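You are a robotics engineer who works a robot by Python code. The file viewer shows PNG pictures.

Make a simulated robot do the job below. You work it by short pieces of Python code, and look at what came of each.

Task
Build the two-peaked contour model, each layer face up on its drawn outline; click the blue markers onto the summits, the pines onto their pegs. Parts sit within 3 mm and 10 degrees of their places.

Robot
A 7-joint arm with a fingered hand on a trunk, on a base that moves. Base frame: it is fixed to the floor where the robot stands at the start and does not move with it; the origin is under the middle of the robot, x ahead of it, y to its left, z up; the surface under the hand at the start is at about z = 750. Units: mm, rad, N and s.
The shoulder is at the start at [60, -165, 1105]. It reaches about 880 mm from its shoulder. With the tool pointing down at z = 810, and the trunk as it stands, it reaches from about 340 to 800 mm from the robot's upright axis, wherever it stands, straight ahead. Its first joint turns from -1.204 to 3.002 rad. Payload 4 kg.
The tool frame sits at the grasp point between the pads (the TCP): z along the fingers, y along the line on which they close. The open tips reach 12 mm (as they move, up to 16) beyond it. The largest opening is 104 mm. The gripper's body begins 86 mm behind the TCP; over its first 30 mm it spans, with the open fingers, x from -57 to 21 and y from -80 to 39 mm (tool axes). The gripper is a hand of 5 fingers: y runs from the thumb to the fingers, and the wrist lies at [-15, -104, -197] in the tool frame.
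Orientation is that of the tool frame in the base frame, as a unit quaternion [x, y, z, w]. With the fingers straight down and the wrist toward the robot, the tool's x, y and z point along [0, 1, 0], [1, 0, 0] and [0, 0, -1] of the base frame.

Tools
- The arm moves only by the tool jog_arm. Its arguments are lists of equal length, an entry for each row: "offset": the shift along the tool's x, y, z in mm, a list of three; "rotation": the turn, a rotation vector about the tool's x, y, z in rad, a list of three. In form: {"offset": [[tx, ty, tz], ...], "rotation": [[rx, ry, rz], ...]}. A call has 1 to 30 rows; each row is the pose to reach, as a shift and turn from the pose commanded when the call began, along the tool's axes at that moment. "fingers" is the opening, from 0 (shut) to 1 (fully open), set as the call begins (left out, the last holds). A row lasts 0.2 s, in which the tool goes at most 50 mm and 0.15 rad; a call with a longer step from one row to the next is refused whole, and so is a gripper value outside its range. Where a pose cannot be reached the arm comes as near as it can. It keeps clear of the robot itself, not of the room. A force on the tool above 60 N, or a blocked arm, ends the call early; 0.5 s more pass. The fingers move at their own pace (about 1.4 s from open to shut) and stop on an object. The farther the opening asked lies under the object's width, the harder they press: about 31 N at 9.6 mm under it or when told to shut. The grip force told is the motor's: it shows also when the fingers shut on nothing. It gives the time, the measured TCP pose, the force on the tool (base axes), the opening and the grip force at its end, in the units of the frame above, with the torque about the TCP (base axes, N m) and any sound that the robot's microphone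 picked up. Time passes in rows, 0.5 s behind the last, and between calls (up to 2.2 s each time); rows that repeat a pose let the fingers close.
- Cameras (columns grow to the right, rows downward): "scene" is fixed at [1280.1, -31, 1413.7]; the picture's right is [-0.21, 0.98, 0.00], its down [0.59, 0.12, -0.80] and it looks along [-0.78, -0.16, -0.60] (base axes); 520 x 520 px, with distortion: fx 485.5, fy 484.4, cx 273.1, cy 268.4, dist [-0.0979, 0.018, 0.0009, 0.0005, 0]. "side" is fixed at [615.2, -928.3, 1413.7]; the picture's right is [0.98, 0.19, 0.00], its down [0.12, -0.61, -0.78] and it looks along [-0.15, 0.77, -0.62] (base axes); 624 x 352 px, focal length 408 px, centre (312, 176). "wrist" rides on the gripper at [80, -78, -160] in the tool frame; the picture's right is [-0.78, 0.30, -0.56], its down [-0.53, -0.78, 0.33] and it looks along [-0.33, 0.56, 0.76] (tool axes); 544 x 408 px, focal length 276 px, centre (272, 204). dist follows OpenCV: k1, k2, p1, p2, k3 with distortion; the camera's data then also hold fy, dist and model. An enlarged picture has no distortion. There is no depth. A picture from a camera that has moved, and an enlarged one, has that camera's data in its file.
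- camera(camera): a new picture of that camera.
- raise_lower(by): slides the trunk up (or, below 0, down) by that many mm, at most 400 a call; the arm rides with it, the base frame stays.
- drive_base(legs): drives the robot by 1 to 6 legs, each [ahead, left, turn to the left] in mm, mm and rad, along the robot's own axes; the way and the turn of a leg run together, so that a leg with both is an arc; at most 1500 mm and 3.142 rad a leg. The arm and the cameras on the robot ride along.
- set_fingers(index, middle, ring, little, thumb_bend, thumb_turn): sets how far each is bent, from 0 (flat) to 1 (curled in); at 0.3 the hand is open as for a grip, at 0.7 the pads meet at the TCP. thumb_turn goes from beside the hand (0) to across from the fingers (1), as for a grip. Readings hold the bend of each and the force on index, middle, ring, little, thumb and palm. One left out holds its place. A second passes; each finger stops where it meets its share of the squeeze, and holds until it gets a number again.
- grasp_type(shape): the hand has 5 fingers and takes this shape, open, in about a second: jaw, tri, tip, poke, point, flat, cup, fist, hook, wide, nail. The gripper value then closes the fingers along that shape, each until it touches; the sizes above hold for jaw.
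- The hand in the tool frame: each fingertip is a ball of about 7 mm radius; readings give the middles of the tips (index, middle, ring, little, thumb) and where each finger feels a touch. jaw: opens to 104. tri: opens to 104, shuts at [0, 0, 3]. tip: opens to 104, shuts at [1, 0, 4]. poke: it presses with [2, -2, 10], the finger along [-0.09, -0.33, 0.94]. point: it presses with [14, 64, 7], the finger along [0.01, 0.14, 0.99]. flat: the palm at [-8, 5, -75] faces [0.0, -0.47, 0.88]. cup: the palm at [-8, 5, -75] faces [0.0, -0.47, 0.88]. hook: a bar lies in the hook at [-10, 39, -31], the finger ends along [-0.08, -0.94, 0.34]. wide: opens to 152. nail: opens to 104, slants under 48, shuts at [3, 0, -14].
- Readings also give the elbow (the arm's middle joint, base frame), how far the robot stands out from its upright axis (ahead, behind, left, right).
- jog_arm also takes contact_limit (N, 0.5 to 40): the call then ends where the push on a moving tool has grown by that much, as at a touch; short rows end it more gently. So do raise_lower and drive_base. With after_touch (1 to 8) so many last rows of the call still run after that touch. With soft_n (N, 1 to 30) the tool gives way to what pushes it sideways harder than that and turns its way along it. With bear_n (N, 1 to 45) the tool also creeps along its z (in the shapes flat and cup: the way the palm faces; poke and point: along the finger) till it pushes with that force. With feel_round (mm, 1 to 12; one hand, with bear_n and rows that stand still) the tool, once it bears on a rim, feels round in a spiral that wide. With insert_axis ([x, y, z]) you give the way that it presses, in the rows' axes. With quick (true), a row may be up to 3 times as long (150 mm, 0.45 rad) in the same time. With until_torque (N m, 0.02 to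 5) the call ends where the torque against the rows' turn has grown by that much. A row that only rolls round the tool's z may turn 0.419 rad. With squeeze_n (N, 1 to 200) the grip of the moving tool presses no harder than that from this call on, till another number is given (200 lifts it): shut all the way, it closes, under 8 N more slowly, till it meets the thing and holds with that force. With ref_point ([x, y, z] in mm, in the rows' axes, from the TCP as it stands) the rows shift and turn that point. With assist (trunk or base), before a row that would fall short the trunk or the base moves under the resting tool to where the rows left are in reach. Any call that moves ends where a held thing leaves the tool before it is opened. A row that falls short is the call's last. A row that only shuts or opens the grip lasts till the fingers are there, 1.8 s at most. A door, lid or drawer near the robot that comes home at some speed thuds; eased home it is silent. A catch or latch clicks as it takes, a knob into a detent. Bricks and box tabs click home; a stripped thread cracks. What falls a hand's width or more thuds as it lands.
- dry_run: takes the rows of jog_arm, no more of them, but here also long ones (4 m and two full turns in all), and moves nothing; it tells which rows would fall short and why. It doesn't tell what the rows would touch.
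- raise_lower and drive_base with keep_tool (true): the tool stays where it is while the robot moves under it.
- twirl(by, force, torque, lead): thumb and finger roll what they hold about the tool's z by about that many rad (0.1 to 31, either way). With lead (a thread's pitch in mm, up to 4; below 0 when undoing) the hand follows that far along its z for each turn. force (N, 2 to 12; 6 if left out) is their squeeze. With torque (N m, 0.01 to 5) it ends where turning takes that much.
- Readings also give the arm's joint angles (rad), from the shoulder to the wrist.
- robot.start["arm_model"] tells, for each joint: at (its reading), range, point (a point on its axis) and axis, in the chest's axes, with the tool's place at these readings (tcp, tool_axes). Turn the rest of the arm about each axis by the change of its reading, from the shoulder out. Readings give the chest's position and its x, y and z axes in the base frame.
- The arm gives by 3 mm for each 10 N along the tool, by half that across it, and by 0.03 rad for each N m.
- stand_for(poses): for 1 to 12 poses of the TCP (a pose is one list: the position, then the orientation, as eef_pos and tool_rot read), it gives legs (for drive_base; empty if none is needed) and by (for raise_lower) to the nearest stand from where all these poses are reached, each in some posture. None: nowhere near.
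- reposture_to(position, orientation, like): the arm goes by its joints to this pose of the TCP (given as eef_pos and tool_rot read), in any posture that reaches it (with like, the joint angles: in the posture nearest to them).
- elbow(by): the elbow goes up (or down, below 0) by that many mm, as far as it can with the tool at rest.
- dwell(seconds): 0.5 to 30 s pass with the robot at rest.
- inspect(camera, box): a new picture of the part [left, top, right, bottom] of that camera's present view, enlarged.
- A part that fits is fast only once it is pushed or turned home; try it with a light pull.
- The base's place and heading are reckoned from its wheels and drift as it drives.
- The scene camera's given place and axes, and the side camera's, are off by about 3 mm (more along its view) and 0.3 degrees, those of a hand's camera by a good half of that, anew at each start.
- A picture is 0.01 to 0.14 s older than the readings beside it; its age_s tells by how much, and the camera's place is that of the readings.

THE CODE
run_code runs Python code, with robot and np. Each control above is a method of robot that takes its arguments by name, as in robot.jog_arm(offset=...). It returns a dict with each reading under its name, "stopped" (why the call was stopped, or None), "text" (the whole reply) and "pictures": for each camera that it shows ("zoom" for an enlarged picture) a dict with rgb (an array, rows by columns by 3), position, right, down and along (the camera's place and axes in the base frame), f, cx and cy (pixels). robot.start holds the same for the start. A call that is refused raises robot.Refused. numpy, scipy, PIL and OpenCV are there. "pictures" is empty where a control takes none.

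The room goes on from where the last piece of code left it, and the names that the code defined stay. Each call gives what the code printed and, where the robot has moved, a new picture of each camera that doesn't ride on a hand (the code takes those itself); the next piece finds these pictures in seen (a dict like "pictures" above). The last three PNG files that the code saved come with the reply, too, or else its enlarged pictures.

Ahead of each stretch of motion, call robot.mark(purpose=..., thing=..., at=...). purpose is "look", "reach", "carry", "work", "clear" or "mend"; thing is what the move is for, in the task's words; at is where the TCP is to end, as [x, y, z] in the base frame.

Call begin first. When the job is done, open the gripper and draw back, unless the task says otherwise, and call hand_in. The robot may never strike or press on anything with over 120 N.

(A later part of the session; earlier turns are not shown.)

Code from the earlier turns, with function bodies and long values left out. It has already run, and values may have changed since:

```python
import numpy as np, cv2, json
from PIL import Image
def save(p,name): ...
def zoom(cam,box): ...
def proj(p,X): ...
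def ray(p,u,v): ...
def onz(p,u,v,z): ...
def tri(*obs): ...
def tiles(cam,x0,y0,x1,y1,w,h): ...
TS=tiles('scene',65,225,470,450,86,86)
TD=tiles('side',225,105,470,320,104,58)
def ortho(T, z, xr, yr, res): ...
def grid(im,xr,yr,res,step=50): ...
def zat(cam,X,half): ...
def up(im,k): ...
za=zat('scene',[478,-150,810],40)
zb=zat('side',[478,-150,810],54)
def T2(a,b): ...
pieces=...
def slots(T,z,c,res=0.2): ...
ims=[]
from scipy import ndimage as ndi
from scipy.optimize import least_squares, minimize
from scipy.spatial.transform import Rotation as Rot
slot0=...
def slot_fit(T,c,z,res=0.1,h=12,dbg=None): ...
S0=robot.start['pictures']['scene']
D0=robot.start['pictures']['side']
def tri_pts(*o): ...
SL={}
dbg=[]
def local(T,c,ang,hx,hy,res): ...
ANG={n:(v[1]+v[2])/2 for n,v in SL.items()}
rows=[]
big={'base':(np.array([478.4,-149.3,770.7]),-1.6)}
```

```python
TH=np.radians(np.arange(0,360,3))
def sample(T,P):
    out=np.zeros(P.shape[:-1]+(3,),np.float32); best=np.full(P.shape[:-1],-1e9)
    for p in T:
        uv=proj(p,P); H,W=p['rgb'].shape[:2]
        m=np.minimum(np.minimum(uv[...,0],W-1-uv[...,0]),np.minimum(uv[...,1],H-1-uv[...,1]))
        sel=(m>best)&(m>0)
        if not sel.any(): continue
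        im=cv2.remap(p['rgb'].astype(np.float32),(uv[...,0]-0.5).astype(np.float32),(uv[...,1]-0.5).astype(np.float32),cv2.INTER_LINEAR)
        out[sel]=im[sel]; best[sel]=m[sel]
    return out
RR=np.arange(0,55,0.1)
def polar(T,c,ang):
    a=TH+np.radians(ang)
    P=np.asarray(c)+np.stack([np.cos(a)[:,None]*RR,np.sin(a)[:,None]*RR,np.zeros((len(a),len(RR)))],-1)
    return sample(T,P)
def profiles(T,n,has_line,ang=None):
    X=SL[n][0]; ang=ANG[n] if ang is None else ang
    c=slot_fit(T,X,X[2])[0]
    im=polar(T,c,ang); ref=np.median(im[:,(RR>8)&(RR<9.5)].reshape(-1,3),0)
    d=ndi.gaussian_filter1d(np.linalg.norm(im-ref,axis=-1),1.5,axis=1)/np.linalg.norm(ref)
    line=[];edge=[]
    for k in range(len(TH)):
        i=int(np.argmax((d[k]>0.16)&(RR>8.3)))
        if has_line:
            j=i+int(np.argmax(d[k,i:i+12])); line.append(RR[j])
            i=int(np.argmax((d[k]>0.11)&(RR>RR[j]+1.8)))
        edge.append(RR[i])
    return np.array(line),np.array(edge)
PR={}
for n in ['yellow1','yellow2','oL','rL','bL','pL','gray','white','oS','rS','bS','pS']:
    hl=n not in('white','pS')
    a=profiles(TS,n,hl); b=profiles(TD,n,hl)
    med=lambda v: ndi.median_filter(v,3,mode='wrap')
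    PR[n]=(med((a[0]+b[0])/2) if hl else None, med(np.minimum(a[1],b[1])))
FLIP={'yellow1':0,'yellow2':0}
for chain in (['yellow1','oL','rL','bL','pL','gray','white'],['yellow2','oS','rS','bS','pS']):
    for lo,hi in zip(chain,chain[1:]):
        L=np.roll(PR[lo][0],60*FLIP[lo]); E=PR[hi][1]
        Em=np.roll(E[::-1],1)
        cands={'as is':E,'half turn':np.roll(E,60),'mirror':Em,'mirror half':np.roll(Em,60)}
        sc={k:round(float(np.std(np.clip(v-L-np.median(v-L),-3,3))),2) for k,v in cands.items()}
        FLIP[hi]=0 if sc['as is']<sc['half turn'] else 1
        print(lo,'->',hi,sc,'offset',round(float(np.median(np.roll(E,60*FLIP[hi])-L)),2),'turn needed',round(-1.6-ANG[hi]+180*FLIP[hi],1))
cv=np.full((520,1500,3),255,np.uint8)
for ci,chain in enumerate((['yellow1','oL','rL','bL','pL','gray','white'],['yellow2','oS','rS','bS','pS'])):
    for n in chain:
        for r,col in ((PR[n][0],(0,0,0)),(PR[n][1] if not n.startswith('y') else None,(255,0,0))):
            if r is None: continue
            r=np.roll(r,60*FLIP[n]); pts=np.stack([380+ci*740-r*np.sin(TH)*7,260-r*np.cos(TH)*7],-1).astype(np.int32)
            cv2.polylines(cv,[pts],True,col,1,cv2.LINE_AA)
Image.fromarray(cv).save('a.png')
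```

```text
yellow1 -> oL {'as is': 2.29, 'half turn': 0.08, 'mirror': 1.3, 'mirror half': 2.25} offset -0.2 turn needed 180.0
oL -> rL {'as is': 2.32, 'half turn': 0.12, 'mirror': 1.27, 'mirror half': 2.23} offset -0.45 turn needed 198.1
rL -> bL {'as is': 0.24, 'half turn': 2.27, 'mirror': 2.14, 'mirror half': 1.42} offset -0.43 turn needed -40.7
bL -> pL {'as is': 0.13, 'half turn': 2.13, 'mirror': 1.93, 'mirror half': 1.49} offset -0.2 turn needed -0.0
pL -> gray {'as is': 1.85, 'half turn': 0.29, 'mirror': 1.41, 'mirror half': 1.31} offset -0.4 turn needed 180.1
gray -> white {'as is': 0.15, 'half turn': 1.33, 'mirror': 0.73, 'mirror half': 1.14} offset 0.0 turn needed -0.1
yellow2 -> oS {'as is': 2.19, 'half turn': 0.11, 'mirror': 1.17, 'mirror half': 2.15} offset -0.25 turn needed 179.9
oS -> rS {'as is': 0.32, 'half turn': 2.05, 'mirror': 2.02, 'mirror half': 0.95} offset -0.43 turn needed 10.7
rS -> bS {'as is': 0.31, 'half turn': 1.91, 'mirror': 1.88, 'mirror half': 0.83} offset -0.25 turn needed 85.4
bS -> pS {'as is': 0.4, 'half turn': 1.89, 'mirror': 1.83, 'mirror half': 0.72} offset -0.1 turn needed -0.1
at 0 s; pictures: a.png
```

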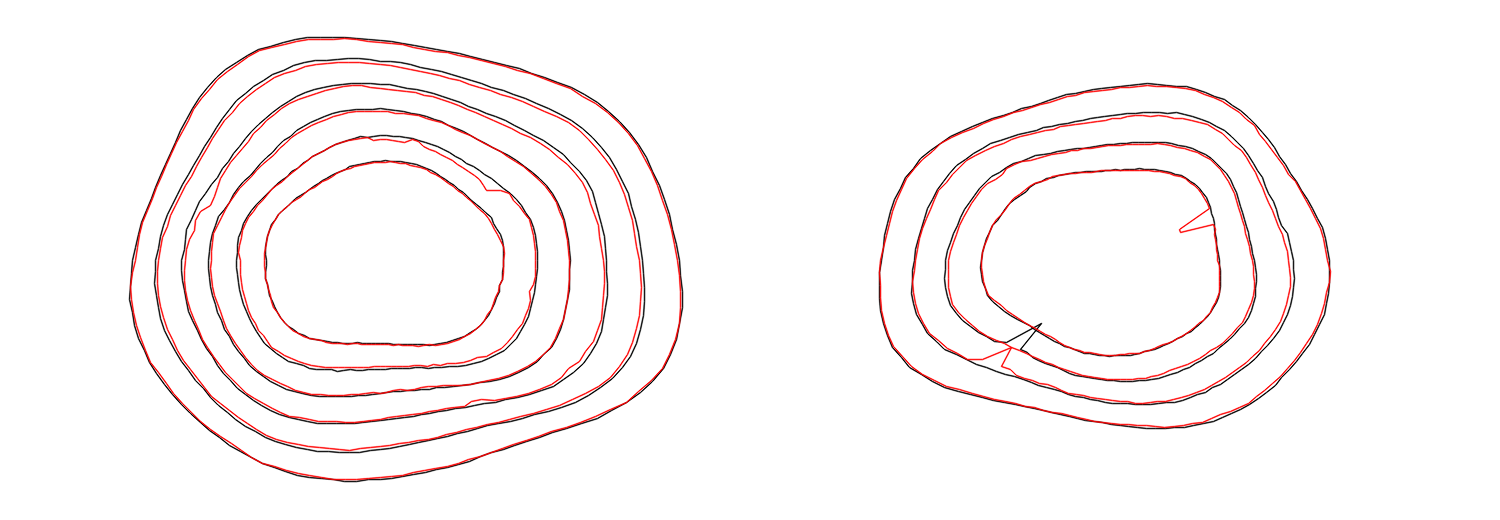

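```python
AM=robot.start['arm_model']
Q0=np.array(AM['at']);QR=np.array(AM['range']);PT=np.array(AM['point']);AX=np.array(AM['axis']);AX/=np.linalg.norm(AX,axis=1)[:,None]
TA=np.array(AM['tool_axes']).T; u_,_,v_=np.linalg.svd(TA); TA=u_@v_
def rv(a,t):
    K=np.array([[0,-a[2],a[1]],[a[2],0,-a[0]],[-a[1],a[0],0]]); return np.eye(3)+np.sin(t)*K+(1-np.cos(t))*K@K
def fk(q,chest=(2,-3,1105.5),full=False):
    R=np.eye(3);t=np.zeros(3);pts=[];axs=[]
    for i in range(7):
        pts.append(R@PT[i]+t);axs.append(R@AX[i])
        Ri=rv(AX[i],q[i]-Q0[i]); t=t+R@(PT[i]-Ri@PT[i]); R=R@Ri
    p=R@np.array(AM['tcp'])+t+chest
    if full: return p,R@TA,np.array(pts)+chest,np.array(axs)
    return p,R@TA
RD=np.array([[0,1,0],[1,0,0],[0,0,-1.]]).T
def Ryaw(deg): return Rot.from_euler('z',deg,degrees=True).as_matrix()@RD
def ik(p,R,q0,chest=(2,-3,1105.5),it=80):
    q=np.array(q0,float)
    for _ in range(it):
        pp,RR_,pts,axs=fk(q,chest,True)
        e=np.r_[(p-pp)/300,Rot.from_matrix(R@RR_.T).as_rotvec()]
        if np.linalg.norm(e)<2e-4: return q,0.
        J=np.vstack([np.cross(axs,pp-pts).T/300,axs.T])
        for k in range(3):
            dq=J.T@np.linalg.solve(J@J.T+1e-3*np.eye(6),e)
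            lim=((q<=QR[:,0]+0.021)&(dq<0))|((q>=QR[:,1]-0.021)&(dq>0))
            if not lim.any(): break
            J[:,lim]=0
        dq*=min(1,0.3/np.abs(dq).max()); q=np.clip(q+dq,QR[:,0]+0.02,QR[:,1]-0.02)
    return q,float(np.linalg.norm(e))
print(fk(robot.start['joint angles']))
def rows_to(p0,R0,poses):
    off=[(R0.T@(np.asarray(p)-p0)).tolist() for p,R in poses]; rot=[Rot.from_matrix(R0.T@R).as_rotvec().tolist() for p,R in poses]
    return off,rot
p0=np.array(robot.start['eef_pos']);R0=Rot.from_quat(robot.start['tool_rot']).as_matrix()
for name,p,yaw in (('green',[757,-154,772],-1.5),('teal',[767,67,772],-3),('yellow',[751,-380,772],-1.5),('place',[478,-150,775],0),('above',[478,-150,870],0)):
    o,r=rows_to(p0,R0,[(p,Ryaw(yaw))]); print(name,robot.dry_run(offset=o,rotation=r)['text'])
for s in (1,-1):
    o,r=rows_to(p0,R0,[([478,-150,880],Ryaw(s*a)) for a in range(0,181,15)]+[([478,-150,785],Ryaw(s*180))]); print(s,robot.dry_run(offset=o,rotation=r)['text'])
```

```text
(array([ 514.  ,  -61.49, 1091.86]), array([[-0.,  1.,  0.],
       [ 1.,  0., -0.],
       [-0.,  0., -1.]]))
green every row is in reach
fingertips at the last pose, as now bent (base frame): [[814.0, -150.0, 770.0], [815.0, -167.0, 769.0], [814.0, -184.0, 773.0], [812.0, -199.0, 792.0], [697.0, -153.0, 771.0]]
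teal every row is in reach
fingertips at the last pose, as now bent (base frame): [[824.0, 70.0, 770.0], [824.0, 53.0, 769.0], [824.0, 36.0, 773.0], [821.0, 21.0, 792.0], [707.0, 70.0, 771.0]]
yellow every row is in reach
fingertips at the last pose, as now bent (base frame): [[808.0, -376.0, 771.0], [809.0, -393.0, 770.0], [808.0, -410.0, 774.0], [806.0, -425.0, 793.0], [691.0, -379.0, 772.0]]
place every row is in reach
fingertips at the last pose, as now bent (base frame): [[535.0, -144.0, 773.0], [536.0, -161.0, 772.0], [536.0, -178.0, 776.0], [534.0, -193.0, 795.0], [418.0, -150.0, 774.0]]
above every row is in reach
fingertips at the last pose, as now bent (base frame): [[535.0, -144.0, 868.0], [536.0, -161.0, 867.0], [536.0, -178.0, 871.0], [534.0, -193.0, 890.0], [418.0, -150.0, 869.0]]
1 every row is in reach
fingertips at the last pose, as now bent (base frame): [[419.0, -156.0, 783.0], [418.0, -139.0, 782.0], [418.0, -122.0, 786.0], [420.0, -107.0, 805.0], [536.0, -150.0, 784.0]]
-1 would fall short: row 10, 11, 12, 13, 14 (row 10: joint 3, 7 at its end (1 is at the shoulder); short by 2.0 mm and 0.209 rad; another posture of the arm reaches the last pose; with assist the robot looks for a place from which the rows are in reach)
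fingertips at the last pose, as now bent (base frame): [[419.0, -156.0, 783.0], [418.0, -139.0, 782.0], [418.0, -122.0, 786.0], [420.0, -107.0, 805.0], [536.0, -150.0, 784.0]]
at 0 s; pictures: scene, side
```

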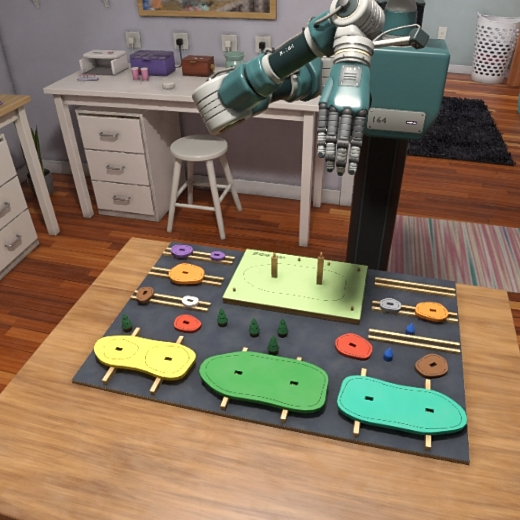

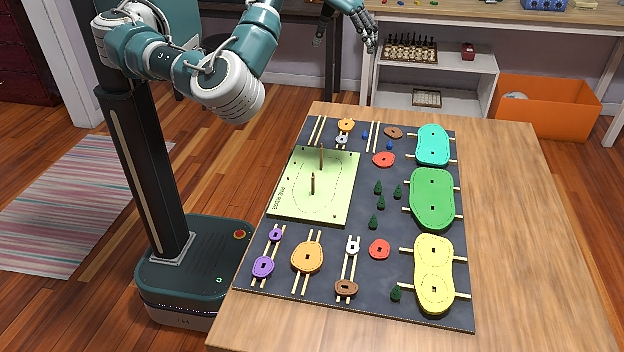

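```python
h1=zoom('scene',[290,60,400,180]); h2=zoom('side',[290,0,400,62])
w=robot.camera(camera='wrist')['pictures']['wrist']
def dots(p,pts,rad=7,im=None):
    im=p['rgb'].copy() if im is None else im
    for X in pts:
        u,v=proj(p,X); d=(np.asarray(X)-p['position'])@p['along']
        cv2.circle(im,(int((u-.5)*16),int((v-.5)*16)),int(rad*p['f']/d*16),(255,0,255),1,cv2.LINE_AA,4)
    return im
tips=[p0+R0@np.array(t) for t in robot.start['fingertips']]
Image.fromarray(np.hstack([dots(h1,tips),np.pad(dots(h2,tips),((0,168),(0,0),(0,0)))])).save('a.png')
ims=[];ZZ=[]
for X in ([679,-157,772],[650,48,766]):
    a=zat('scene',X,20);b=zat('side',X,32);ZZ.append((a,b))
    ims.append(np.hstack([a['rgb'],cv2.resize(b['rgb'],(922,520),interpolation=cv2.INTER_CUBIC)]))
Image.fromarray(np.vstack(ims)).save('b.png')
for a,b in ZZ: print(a['f'],b['f'])
```

```text
6250.9 3981.0
6140.7 3981.0
at 0 s; pictures: a.png, b.png
```

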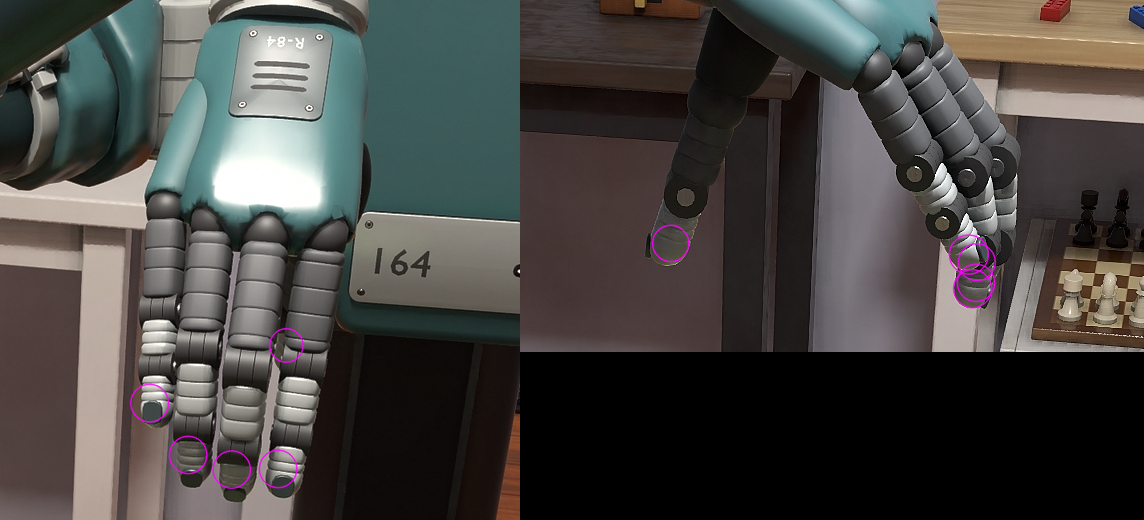

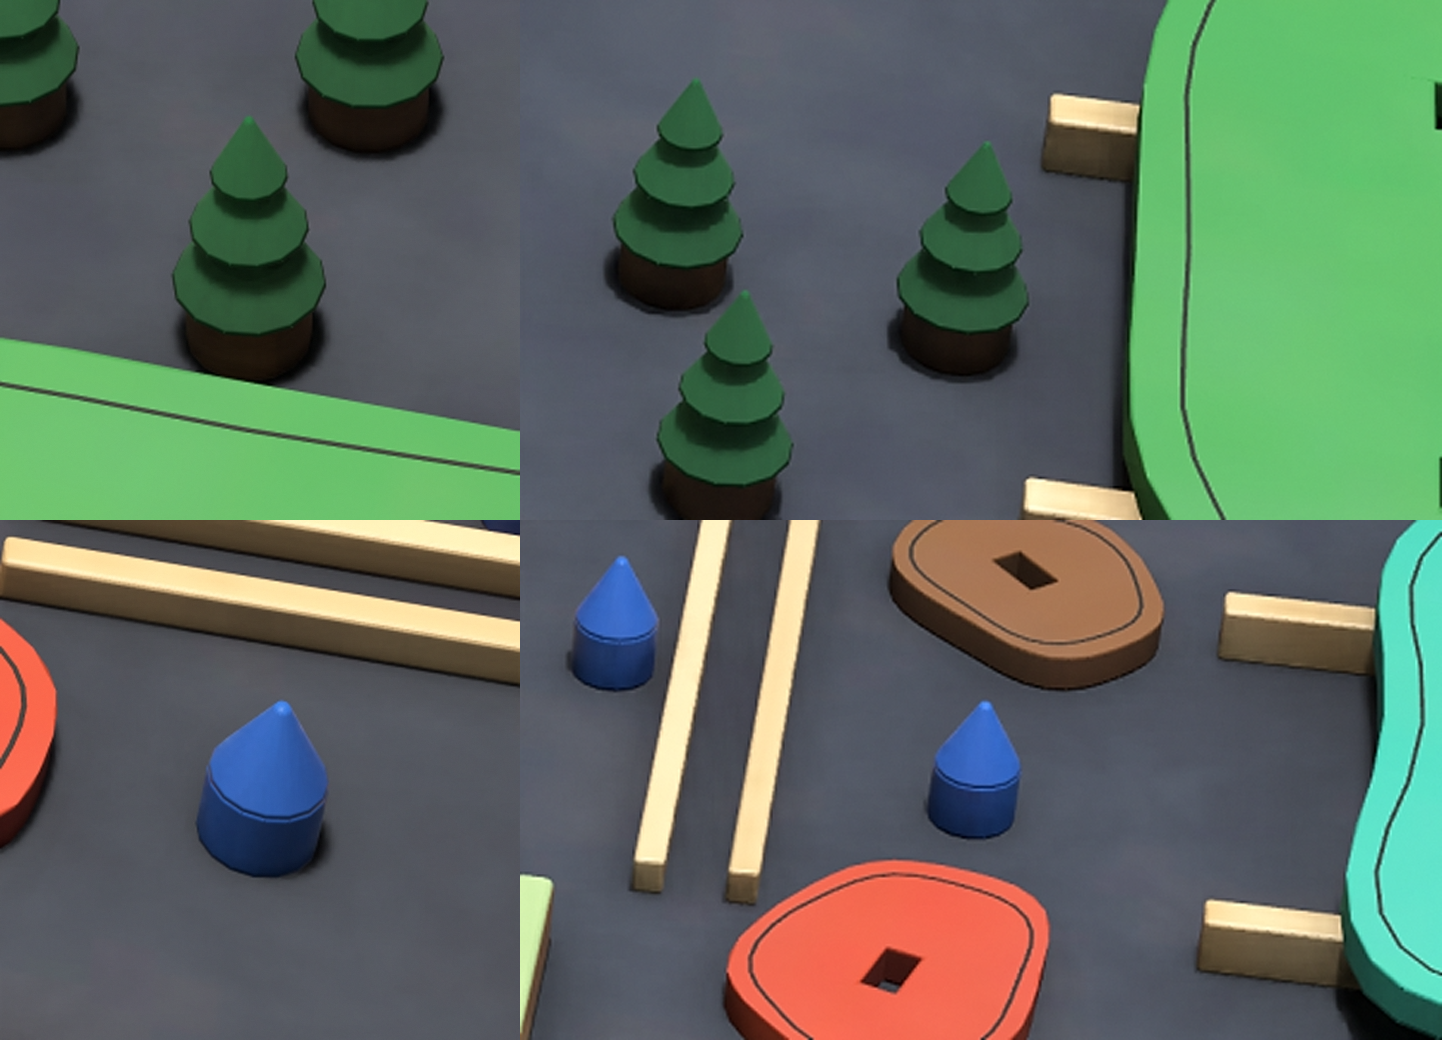

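```python
k=624/922
def T3(i,a,b): 
    return tri((ZZ[i][0],a[0],a[1]-520*i),(ZZ[i][1],(b[0]-520)*k,(b[1]-520*i)*k))
print('pine apex',T3(0,(249,117),(987.5,142)))
print('pine cone3 base',T3(0,(249,175),(979,194)), 'r',38/6250.9*np.dot(np.array([679,-157,780])-S0['position'],S0['along']))
print('pine cone2 base',T3(0,(249,227),(971,241)), 'r',58.5/6250.9*np.dot(np.array([679,-157,772])-S0['position'],S0['along']))
print('pine cone1 base',T3(0,(249,284),(963,293)), 'r',76/6250.9*np.dot(np.array([679,-157,765])-S0['position'],S0['along']))
print('trunk base',T3(0,(249,338),(957,342)), 'r',62/6250.9*np.dot(np.array([679,-157,755])-S0['position'],S0['along']))
print('marker apex',T3(1,(281,708),(985,708)))
print('marker shoulder',T3(1,(268,775),(976,763)),'r',60/6140.7*np.dot(np.array([650,48,765])-S0['position'],S0['along']))
print('marker base',T3(1,(258,830),(973,812)))
xr,yr=(540,720),(-500,120)
Image.fromarray(np.vstack([grid(ortho(T,790,xr,yr,0.4),xr,yr,0.4,20) for T in (TS,TD)])).save('a.png')
```

```text
pine apex (array([ 677.46, -158.26,  799.23]), [0.07, 0.07])
pine cone3 base (array([ 677.55, -158.23,  788.06]), [0.05, 0.05]) r 5.3013434705402425
pine cone2 base (array([ 677.57, -158.22,  777.84]), [0.04, 0.04]) r 8.206424902813994
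pine cone1 base (array([ 677.69, -158.23,  766.47]), [0.1, 0.1]) r 10.712658305204052
trunk base (array([ 678.01, -158.23,  755.71]), [0.21, 0.21]) r 8.799082868066998
marker apex (array([649.92,  49.06, 781.15]), [0.51, 0.51])
marker shoulder (array([649.87,  49.31, 767.89]), [0.77, 0.77]) r 8.499995603107138
marker base (array([650.42,  49.32, 756.72]), [0.43, 0.43])
at 0 s; pictures: a.png
```

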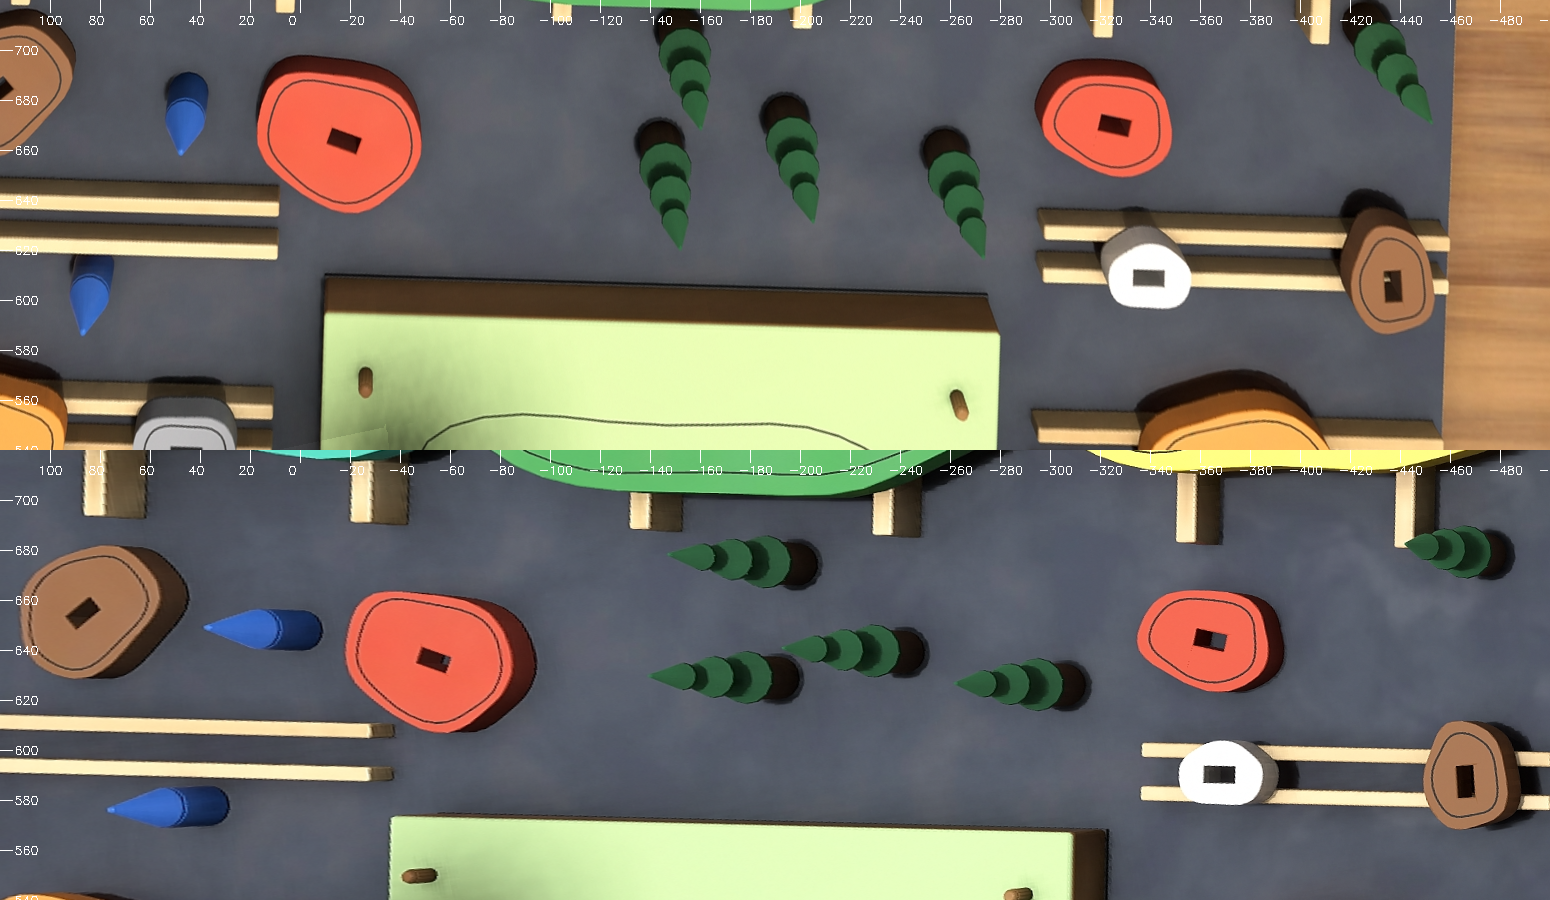

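```python
def o2w(r,c,z=790,xr=(540,720),yr=(-500,120),res=0.4): return np.array([xr[1]-r*res,yr[1]-c*res,z])
PINE={}
for n,(a,b) in {'p1':((700,128),(668,554)),'p2':((681,248),(650,676)),'p3':((814,222),(782,648)),'p4':((983,257),(955,684)),'p5':((1431,124),(1404,544)),'m1':((181,153),(206,627)),'m2':((83,334),(109,809))}.items():
    X,e=tri_pts((S0['position'],o2w(a[1],a[0])),(D0['position'],o2w(b[1]-450,b[0]))); PINE[n]=X; print(n,X,round(e,2))
SIZE={'scene':(520,520),'side':(624,352),'wrist':(544,408)}
def campose(cam):
    return robot.camera(camera='wrist')['pictures']['wrist'] if cam=='wrist' else robot.start['pictures'][cam]
def look(cam,X,half_mm=14,full=None):
    p=campose(cam) if full is None else full; W,H=SIZE[cam]
    d=(np.asarray(X)-p['position'])@p['along']
    if d<=20: return None
    u,v=proj(p,X)
    if not(8<u<W-8 and 8<v<H-8): return None
    hh=max(H/12,half_mm*p['f']/d*1.25); hh=min(hh,H/2); hw=hh*W/H
    u=np.clip(u,hw,W-hw); v=np.clip(v,hh,H-hh)
    z=zoom(cam,[round(u-hw),round(v-hh),round(u+hw),round(v+hh)]); z['cam']=cam
    return z
OBS=[]   # (camera, picture pose, feature, point on the ray)
def pose_of(p): return {k:np.array(p[k]) for k in('position','right','down','along')}
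def slot_obs(p,n,X,dbg=None,T=None):
    T=[p] if T is None else T
    a=slot_fit(T,X,X[2],dbg=None); a=slot_fit(T,a[0],X[2],dbg=dbg)
    ok=abs(a[2]-13.05)<0.6 and abs(a[3]-7.05)<0.6
    return a,ok
for n,(X,_,_) in SL.items():
    for cam,T,P in(('scene',TS,S0),('side',TD,D0)):
        a,ok=slot_obs(None,n,X,T=T)
        if ok: OBS.append((cam,pose_of(P),n,a[0]))
        else: print('skip',cam,n,a)
def wrist_slots(names,show=True):
    w=campose('wrist'); dbg=[]
    for n in names:
        X=SL[n][0]; z=look('wrist',X,full=w)
        if z is None: continue
        try: a,ok=slot_obs(z,n,X,dbg)
        except Exception as e: continue
        print(n,ok,a[0]-X,np.array(a[1:]))
        if ok: OBS.append(('wrist',pose_of(z),n,a[0]))
    if dbg and show: Image.fromarray(np.hstack([d[:120,:120] for d in dbg])).save('a.png')
    return w
w=wrist_slots(list(SL))
```

```text
p1 [ 677.48 -158.19  798.81] 0.04
p2 [ 629.49 -150.73  798.37] 0.12
p3 [ 640.41 -203.15  798.81] 0.04
p4 [ 626.05 -270.19  797.97] 0.3
p5 [ 680.42 -447.07  798.59] 1.48
m1 [650.02  48.96 782.03] 0.67
m2 [576.29  88.73 781.71] 0.66
teal1 False [ 0.12 -3.29  0.  ] [-0.46 13.1   5.82]
teal2 True [-0.11 -3.52  0.  ] [-2.65 13.08  7.  ]
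green1 False [ 0.9  -4.21  0.  ] [-0.95 13.17  6.18]
green2 True [ 1.   -4.88  0.  ] [-1.13 13.16  6.88]
yellow1 False [0.09 0.09 0.  ] [-90.    23.98  23.99]
yellow2 False [  2.45 -10.32   0.  ] [-88.3   22.41  15.  ]
oL False [ 5.56 -4.24  0.  ] [-43.74  29.9   10.72]
rL True [ 0.67 -4.47  0.  ] [-19.52  13.18   7.13]
bL True [ 0.21 -3.81  0.  ] [39.29 13.28  7.13]
gray True [ 0.87 -4.75  0.  ] [-1.49 13.19  7.12]
white False [0.03 0.07 0.  ] [-89.82  23.92  23.87]
oS True [ 0.75 -4.4   0.  ] [-1.48 13.06  7.13]
rS False [ 0.06 -0.03  0.  ] [-89.68  23.83  23.69]
bS False [-0.44 -3.36  0.  ] [89.81 22.92 23.96]
at 0 s; pictures: a.png
```

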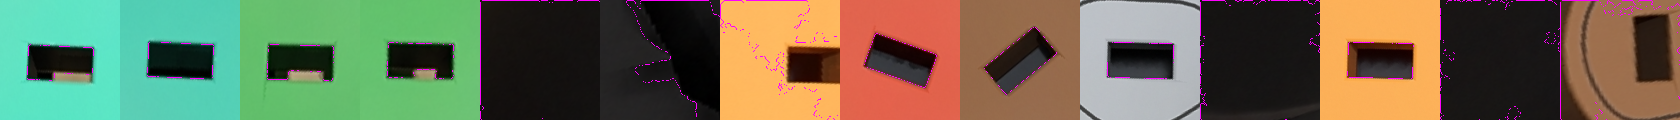

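```python
ST={'r':robot.start}
CMD={'p':p0.copy(),'R':Ryaw(0)}
def meas(r=None):
    r=ST['r'] if r is None else r
    return np.array(r['eef_pos']),Rot.from_quat(r['tool_rot']).as_matrix()
def yaw_of(R): return np.degrees(np.arctan2(R[1,1],R[0,1]))
def rep(r,tips=False):
    ST['r']=r; p,R=meas(r)
    print('t',r['time_s'],'pos',p,'yaw %.2f'%yaw_of(R),'z-axis',np.round(R[:2,2],4).tolist(),'cmd-meas',CMD['p']-p,'F',r['force'],'w',r['width'],'g',r['gripper_force'],'stop',r['stopped'])
    extra={k:v for k,v in r.items() if k not in robot.start}
    if extra: print('   ',extra)
    if tips: print('    tips',r['fingertips'],'ff',r['finger forces'],'q',r['joint angles'])
    return r
def curve(pts,blend=40):
    pts=[np.asarray(p,float) for p in pts]; out=[pts[0]]
    for i in range(1,len(pts)-1):
        a,b,c=pts[i-1:i+2]; l1=np.linalg.norm(b-a); l2=np.linalg.norm(c-b); bl=blend[i-1] if hasattr(blend,'__len__') else blend
        s=b+(a-b)/l1*min(bl,l1*(0.5 if i>1 else 0.95)); e=b+(c-b)/l2*min(bl,l2*(0.5 if i<len(pts)-2 else 0.95))
        for t in np.linspace(0,1,20): out.append((1-t)**2*s+2*t*(1-t)*b+t*t*e)
    out.append(pts[-1]); out=np.array(out)
    L=np.r_[0,np.cumsum(np.linalg.norm(np.diff(out,axis=0),axis=1))]
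    s=np.linspace(0,L[-1],600)
    return np.stack([np.interp(s,L,out[:,k]) for k in range(3)],-1),s
def plan(wps,dyaw=0,Rend=None,turn=(0,1),v=42,w=0.14,blend=40,acc=14):
    """rows from the commanded pose through wps; turn by dyaw (deg, about the upright) over the given part of the way"""
    P,s=curve([CMD['p']]+list(wps),blend); u=np.linspace(0,1,len(s))
    f=np.clip((u-turn[0])/(turn[1]-turn[0]),0,1); f=0.5*f+0.5*f*f*(3-2*f)
    Rz=lambda a: Rot.from_euler('z',a,degrees=True).as_matrix()
    rest=np.zeros(3) if Rend is None else Rot.from_matrix((Rz(dyaw)@CMD['R']).T@Rend).as_rotvec()
    tot=abs(np.radians(dyaw))+np.linalg.norm(rest)
    cost=np.maximum(np.diff(s)/v,np.diff(f)*tot/w)+1e-9; C=np.r_[0,np.cumsum(cost)]   # rows at full pace
    a=acc/v; tot_c=C[-1]
    ta=min(1/a,np.sqrt(tot_c/a)); vp=a*ta; T=2*ta+(tot_c-vp*ta)/vp; n=max(1,int(np.ceil(T)))
    ts=np.arange(1,n+1)*T/n
    c=np.where(ts<ta,0.5*a*ts**2,np.where(ts>T-ta,tot_c-0.5*a*(T-ts)**2,0.5*vp*ta+vp*(ts-ta)))
    uu=np.interp(c,C,u); poses=[]
    for x in uu:
        ff=np.interp(x,u,f); p=np.array([np.interp(x,u,P[:,k]) for k in range(3)])
        poses.append((p,Rz(dyaw*ff)@CMD['R']@Rot.from_rotvec(rest*ff).as_matrix()))
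    return poses
def to_rows(poses):
    off,rot=rows_to(CMD['p'],CMD['R'],poses); prev=np.zeros(3); out=[]
    for r in rot:
        r=np.array(r); n=np.linalg.norm(r)
        if n>1.5:
            alt=r-r/n*2*np.pi
            if np.linalg.norm(alt-prev)<np.linalg.norm(r-prev): r=alt
        out.append(r.tolist()); prev=r
    return off,out
def check(poses):
    if len(poses)>30: poses=[poses[int(round(i))] for i in np.linspace(0,len(poses)-1,30)]
    o,r=to_rows(poses); return robot.dry_run(offset=o,rotation=r)['text'].split('\n')[0]
def run(poses,tips=False,**kw):
    assert len(poses)<=30,len(poses)
    o,r=to_rows(poses); e=CMD['p']-meas()[0]
    res=robot.jog_arm(offset=o,rotation=r,**kw)
    CMD['p'],CMD['R']=np.array(poses[-1][0],float),poses[-1][1]
    if res['stopped'] or 'bear_n' in kw or 'soft_n' in kw:
        CMD['p']=meas(res)[0]+e
    return rep(res,tips)
def go(wps,dyaw=0,Rend=None,turn=(0,1),v=42,w=0.14,blend=40,acc=14,tips=False,**kw):
    ps=plan(wps,dyaw,Rend,turn,v,w,blend,acc)
    c=check(ps)
    if 'every row' not in c and 'assist' not in kw: raise Exception(c)
    return run(ps,tips,**kw)
robot.mark(purpose='reach',thing='green layer',at=[756,-138,773])
rep(robot.grasp_type(shape='wide'),True)
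r=go([[740,-135,940],[756,-138,830]],dyaw=-1.5,blend=90,fingers=0.78,tips=True)
print(r['text'])
```

```text
t 0.9 pos [ 517.8  -62.5 1088.2] yaw 0.00 z-axis [-0.0014, 0.0014] cmd-meas [ 0.2 -0.2  0. ] F [0.4, -1.0, 0.2] w 150.7 g 0.0 stop None
    tips [[6.0, 81.1, -13.2], [-11.6, 81.9, -11.7], [-27.8, 82.2, -16.3], [-44.9, 74.2, -34.0], [0.6, -82.7, -13.9]] ff [0.0, 0.0, 0.1, 0.0, 0.2, 0.0] q [1.524, 0.562, -0.913, 1.946, 1.087, -1.965, 1.091]
t 4.3 pos [ 755.1 -136.7  830.8] yaw -1.30 z-axis [0.0, 0.0] cmd-meas [ 0.9 -1.3 -0.8] F [0.5, -1.0, -1.1] w 118.0 g 0.0 stop None
    {"joints allow a turn about the tool's z of": [1.047, -1.047]}
    tips [[6.0, 66.7, -0.9], [-10.9, 66.9, 0.0], [-28.2, 67.0, -5.3], [-43.0, 64.2, -23.6], [0.5, -66.9, -1.2]] ff [0.0, 0.0, 0.1, 0.1, 0.0, 0.0] q [1.253, 0.442, -1.166, 1.049, 0.822, -1.105, 0.63]
time_s: 4.3
eef_pos: [755.1, -136.7, 830.8]
tool_rot: [0.715, 0.699, 0.0, 0.0]
force: [0.5, -1.0, -1.1]
torque: [0.0, 0.03, 0.03]
width: 118.0
gripper_force: 0.0
shape: wide
bend: [0.27, 0.26, 0.25, 0.2, 0.09, 0.97]
finger forces: [0.0, 0.0, 0.1, 0.1, 0.0, 0.0]
fingertips: [[6.0, 66.7, -0.9], [-10.9, 66.9, 0.0], [-28.2, 67.0, -5.3], [-43.0, 64.2, -23.6], [0.5, -66.9, -1.2]]
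joint angles: [1.253, 0.442, -1.166, 1.049, 0.822, -1.105, 0.63]
elbow: [361.3, -296.2, 1014.4]
joints allow a turn about the tool's z of: [1.047, -1.047]
trunk travel left (down, up): [-600.0, 310.0]
robot x, y, heading: [-1.5, -2.1, -0.0]
stands out: [836.0, 240.0, 240.0, 374.0]
chest position: [4.4, -3.4, 1105.7]
chest axes: [[1.0, 0.0, -0.0035], [0.0, 1.0, 0.0022], [0.0035, -0.0022, 1.0]]
at 4 s; pictures: scene, side
```

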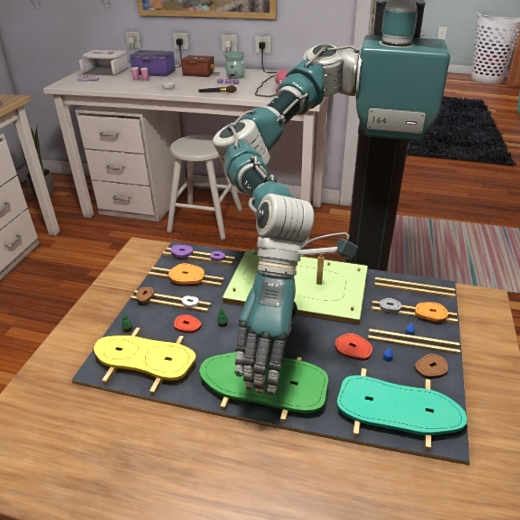

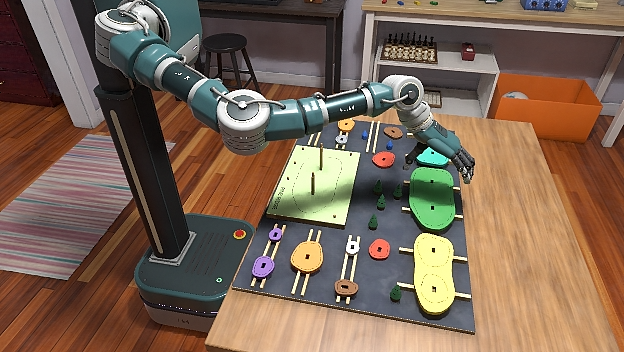

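```python
def rect_fit(T,c,ang,R=None,dbg=None,search=True,h=15):
    """13x7 slot on the plane through c (plane axes R, default level); returns centre, angle, score"""
    c=np.array(c,float); R=np.eye(3) if R is None else R
    def axes(a):
        a=np.radians(a); return R@np.array([np.cos(a),np.sin(a),0]),R@np.array([-np.sin(a),np.cos(a),0])
    def patch(c,a,res):
        ex,ey=axes(a); g=np.arange(h,-h-1e-6,-res); X,Y=np.meshgrid(g,g,indexing='ij')
        return sample(T,c+X[...,None]*ex+Y[...,None]*ey),X,Y
    if search:
        best=None
        for da in(0,-6,6,-12,12) if search==2 else (0,):
            im,X,Y=patch(c,ang+da,0.25); g=np.log(im.sum(-1)+30)
            k=np.zeros((41,65),np.float32); ring=np.ones_like(k); ring[5:-5,5:-5]=0; inner=np.zeros_like(k); inner[7:-7,7:-7]=1
            mo=cv2.filter2D(g,-1,ring/ring.sum()); so=np.sqrt(np.maximum(cv2.filter2D(g*g,-1,ring/ring.sum())-mo**2,0)); mi=cv2.filter2D(g,-1,inner/inner.sum())
            sc=(mo-mi)/(so+0.08); sc[(abs(X)>h-5.5)|(abs(Y)>h-8.3)]=-9
            i=np.unravel_index(sc.argmax(),sc.shape)
            if best is None or sc[i]>best[0]:
                ex,ey=axes(ang+da); best=(sc[i],c+X[i]*ex+Y[i]*ey,ang+da)
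        _,c,ang=best
    t=np.arange(1.5,-1.5,-0.05)
    for it in range(4):
        ex,ey=axes(ang); B=[];N=[];L=[]
        for sgn in(1,-1):
            for y in np.arange(-5.6,5.7,0.4): B.append((sgn*3.5,y));N.append((sgn,0))
            for x in np.arange(-2.7,2.8,0.3): B.append((x,sgn*6.5));N.append((0,sgn))
        B=np.array(B);N=np.array(N,float); Q=B[:,None,:]+t[None,:,None]*N[:,None,:]
        im=sample(T,c+Q[...,:1]*ex+Q[...,1:]*ey); ref=np.median(im[:,:5],1)
        d=np.linalg.norm(im-ref[:,None],axis=-1); e=np.full(len(B),np.nan)
        gref=np.median(ref,0)
        for k in range(len(B)):
            if np.linalg.norm(ref[k]-gref)>0.3*np.linalg.norm(gref): continue
            j=np.argmax(d[k]>max(22,0.12*np.linalg.norm(gref)))
            if j==0: continue
            top=d[k,j:j+12].max(); j=np.argmax(d[k]>top/2)
            if j==0: continue
            e[k]=t[j-1]-0.05*(top/2-d[k,j-1])/(d[k,j]-d[k,j-1])
        ok=np.isfinite(e)
        if ok.sum()<20: return c,ang,dict(n=0,rms=9,dil=9,sides=[0]*4)
        A=np.c_[N,B[:,0]*N[:,1]-B[:,1]*N[:,0],np.ones(len(B))][ok]
        s=least_squares(lambda q:np.r_[A@q-e[ok],0.5*q[3],0.01*q[:3]],np.zeros(4),loss='cauchy',f_scale=0.1 if it else 0.4).x
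        c=c+s[0]*ex+s[1]*ey; ang+=np.degrees(s[2]); rs=np.full(len(B),9.); rs[ok]=A@s-e[ok]
    inl=abs(rs)<0.2
    info=dict(n=int(inl.sum()),rms=round(float(np.sqrt(np.mean(rs[inl]**2))),3) if inl.any() else 9,dil=round(float(s[3]),2),sides=[int(inl[(N==v).all(1)].sum()) for v in((1,0),(-1,0),(0,1),(0,-1))])
    if dbg is not None:
        im,X,Y=patch(c,ang,0.15); im=im.astype(np.uint8).copy(); m=h/0.15
        for sx in(1,-1):
            for sy in(1,-1): cv2.circle(im,(int(round(m+sy*6.5/0.15)),int(round(m+sx*3.5/0.15))),2,(255,0,255),-1)
        dbg.append(im)
    return c,ang,info
def good(i): return i['n']>=60 and min(i['sides'])>=6 and abs(i['dil'])<0.25
def sheet(dbg,name='a.png',per=7):
    if not dbg: return
    while len(dbg)%per and len(dbg)>per: dbg.append(np.zeros_like(dbg[0]))
    Image.fromarray(np.vstack([np.hstack(dbg[i:i+per]) for i in range(0,len(dbg),per)])).save(name)
OBS=[o for o in OBS if o[0]=='wrist']
for n,(X,_,_) in SL.items():
    for cam,T,P in(('scene',TS,S0),('side',TD,D0)):
        c,a,i=rect_fit(T,X,ANG[n])
        if good(i): OBS.append((cam,pose_of(P),n,c))
        else: print('skip',cam,n,i)
def wrist_slots(names):
    w=campose('wrist'); dbg=[]
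    for n in names:
        X=SL[n][0]; z=look('wrist',X,18,full=w)
        if z is None: continue
        c,a,i=rect_fit([z],X,ANG[n],dbg=dbg); print(n,good(i),c-X,round(a,2),i)
        if good(i): OBS.append(('wrist',pose_of(z),n,c))
    sheet(dbg); return w
w=wrist_slots(list(SL)); save(w,'b.png')
```

```text
teal2 True [ 1.22 -2.09  0.  ] -2.77 {'n': 96, 'rms': 0.014, 'dil': 0.09, 'sides': [29, 29, 19, 19]}
green1 False [ 1.58 -2.93  0.  ] -1.65 {'n': 73, 'rms': 0.055, 'dil': 0.15, 'sides': [29, 25, 19, 0]}
green2 False [9.69 6.21 0.  ] -1.72 {'n': 0, 'rms': 9, 'dil': 9, 'sides': [0, 0, 0, 0]}
yellow1 False [ 2.11 -5.8   0.  ] -1.43 {'n': 0, 'rms': 9, 'dil': 9, 'sides': [0, 0, 0, 0]}
yellow2 False [-6.77 -4.82  0.  ] -27.77 {'n': 0, 'rms': 9, 'dil': 9, 'sides': [0, 0, 0, 0]}
at 4 s; pictures: a.png, b.png
```

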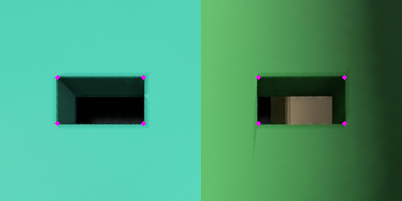

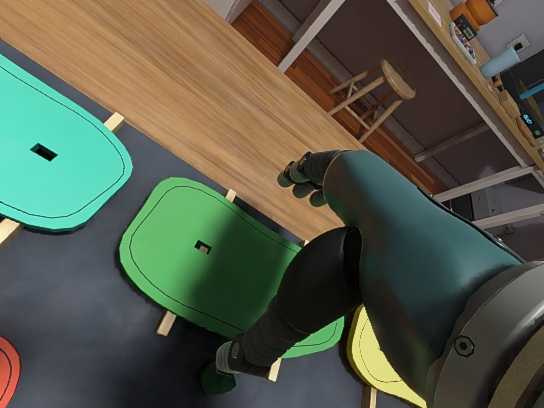

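```python
z=look('wrist',SL['green1'][0],18); c,a,i=rect_fit([z],SL['green1'][0],ANG['green1']); OBS.append(('wrist',pose_of(z),'green1',c+[0,0.06,0]))
CAL={k:np.zeros(6) for k in SIZE}
def cmat(p):
    M=np.stack([p['right'],p['down'],p['along']],1); u,_,v=np.linalg.svd(M); return u@v
def fix(p,cam=None,cal=None):
    cam=p.get('cam') if cam is None else cam; c=(CAL if cal is None else cal)[cam]
    M=cmat(p); M2=M@Rot.from_rotvec(c[3:]).as_matrix(); q=dict(p)
    q['position']=p['position']+M@c[:3]; q['right'],q['down'],q['along']=M2.T; q['raw']=pose_of(p); q['cam']=cam
    return q
LEVEL={'big':['teal1','teal2','green1','green2','yellow1','yellow2'],'rail':['oL','pL','gray','white','oS','bS','pS'],'mat':['rL','bL','rS']}
FEAT={n:v[0].copy() for n,v in SL.items()}
def adjust(show=True):
    names=sorted({o[2] for o in OBS}); idx={n:i for i,n in enumerate(names)}; cams=list(SIZE)
    Ms=[cmat(o[1]) for o in OBS]; dc=[M.T@(o[3]-o[1]['position']) for M,o in zip(Ms,OBS)]
    Ms=np.array(Ms); dc=np.array(dc); dc/=np.linalg.norm(dc,axis=1)[:,None]; Ps=np.array([o[1]['position'] for o in OBS])
    ci=np.array([cams.index(o[0]) for o in OBS]); fi=np.array([idx[o[2]] for o in OBS])
    sig=np.array([[3,3,5,.005,.005,.005],[3,3,5,.005,.005,.005],[1.7,1.7,2.5,.003,.003,.003]])
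    sg=np.array([0.1 if o[0]!='wrist' else 0.12+0.0004*np.linalg.norm(o[3]-o[1]['position']) for o in OBS])
    def res(x,raw=False):
        C=x[:18].reshape(3,6)*sig; F=x[18:].reshape(-1,3)
        Rr=Rot.from_rotvec(C[:,3:]).as_matrix()
        pos=Ps+np.einsum('nij,nj->ni',Ms,C[ci,:3]); d=np.einsum('nij,njk,nk->ni',Ms,Rr[ci],dc)
        v=F[fi]-pos; e=v-d*(v*d).sum(1)[:,None]
        if raw: return e
        lv=[]
        for g in LEVEL.values():
            zz=np.array([F[idx[n],2] for n in g if n in idx]); lv+=list((zz-zz.mean())/0.15) if len(zz) else []
        return np.r_[(e/sg[:,None]).ravel(),x[:18],lv]
    for n in names:
        if n not in FEAT: FEAT[n]=np.mean([o[3] for o in OBS if o[2]==n],0)
    x0=np.r_[(np.array([CAL[c] for c in cams])/sig).ravel(),np.array([FEAT[n] for n in names]).ravel()]
    s=least_squares(res,x0,loss='soft_l1',f_scale=2.5); x=s.x
    cov=np.linalg.inv(s.jac.T@s.jac); sd=np.sqrt(np.diag(cov))[18:].reshape(-1,3)
    for k,c in enumerate(cams): CAL[c]=x[6*k:6*k+6]*sig[k]
    for n in names: FEAT[n]=x[18+3*idx[n]:21+3*idx[n]].copy()
    e=np.linalg.norm(res(x,True),axis=1)
    for k,c in enumerate(cams): print(c,CAL[c][:3],np.degrees(CAL[c][3:]),'rms %.2f max %.2f n %d'%(np.sqrt(np.mean(e[ci==k]**2)),e[ci==k].max(),(ci==k).sum()))
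    if show:
        for n in names: print(n,FEAT[n],'sd',sd[idx[n]])
    return e
e=adjust()
```

```text
scene [ 0.87 -0.14 -6.2 ] [ 0.08 -0.28 -0.17] rms 0.02 max 0.03 n 16
side [ 1.52  0.75 -0.43] [ 0.02 -0.02  0.08] rms 0.02 max 0.03 n 16
wrist [-0.08  0.96 -0.28] [ 0.25 -0.1   0.18] rms 0.06 max 0.08 n 8
bL [657.94 126.6  765.11] sd [1.77 1.66 1.79]
bS [ 587.93 -454.04  773.01] sd [1.59 1.66 1.8 ]
gray [515.45  45.29 772.98] sd [1.73 1.68 1.81]
green1 [ 759.54 -107.7   777.32] sd [1.61 1.49 1.76]
green2 [ 757.15 -205.02  777.36] sd [1.58 1.48 1.77]
oL [ 504.42 -395.92  772.93] sd [1.6  1.69 1.81]
oS [517.59 130.52 772.93] sd [1.8  1.73 1.81]
pL [ 423.16 -434.08  772.91] sd [1.65 1.78 1.82]
pS [ 425.29 -348.88  772.96] sd [1.64 1.74 1.82]
rL [638.3  -19.2  765.11] sd [1.66 1.58 1.79]
rS [ 646.47 -342.14  765.13] sd [1.56 1.56 1.79]
teal1 [770.67 114.71 777.36] sd [1.76 1.62 1.76]
teal2 [765.84  17.55 777.36] sd [1.68 1.55 1.76]
white [ 590.84 -352.87  772.94] sd [1.57 1.6  1.8 ]
yellow1 [ 753.92 -334.37  777.3 ] sd [1.56 1.51 1.76]
yellow2 [ 751.46 -431.74  777.38] sd [1.58 1.56 1.76]
at 4 s; pictures: 092_zoom.png
```

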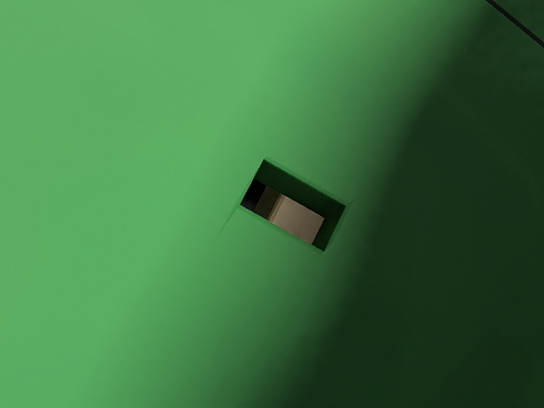

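```python
def tipsw(r=None):
    r=ST['r'] if r is None else r; p,R=meas(r); return np.array([p+R@np.array(t) for t in r['fingertips']])
def L(cam,X,half=14,full=None):
    z=look(cam,X,half,full); return None if z is None else fix(z)
def hs(ims,h=400): return np.hstack([cv2.resize(i,(int(i.shape[1]*h/i.shape[0]),h),interpolation=cv2.INTER_AREA if i.shape[0]>h else cv2.INTER_CUBIC) for i in ims])
tp=tipsw()
a=L('side',tp[4],22);b=L('side',tp[2],28);c=L('scene',tp[1],30);d=L('wrist',tp[4],16);e_=L('wrist',tp[1],24)
Image.fromarray(hs([dots(a,tp),dots(b,tp)])).save('a.png')
Image.fromarray(hs([dots(c,tp),dots(d,tp),dots(e_,tp)])).save('b.png')
def refix(X):
    # a point first measured with the raw fixed cameras
    o=[]
    for cam,P in(('scene',S0),('side',D0)):
        f=fix(P,cam); d=cmat(f)@cmat(P).T@(np.asarray(X,float)-P['position']); o.append((f['position'],f['position']+d))
    return tri_pts(*o)[0]
for n in PINE: print(n,refix(PINE[n]))
print(refix([477.11,-197.83,833.43]),refix([479.81,-100.8,849.55]),refix([480.13,-203.58,770.61]))
```

```text
p1 [ 678.67 -160.96  800.2 ]
p2 [ 630.76 -153.71  800.07]
p3 [ 641.76 -206.26  800.53]
p4 [ 627.58 -273.58  799.94]
p5 [ 682.32 -450.65  800.67]
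m1 [650.98  46.75 783.44]
m2 [577.38  86.12 783.6 ]
[ 479.05 -201.72  836.22] [ 481.53 -104.44  852.13] [ 482.08 -207.39  773.44]
at 4 s; pictures: a.png, b.png
```

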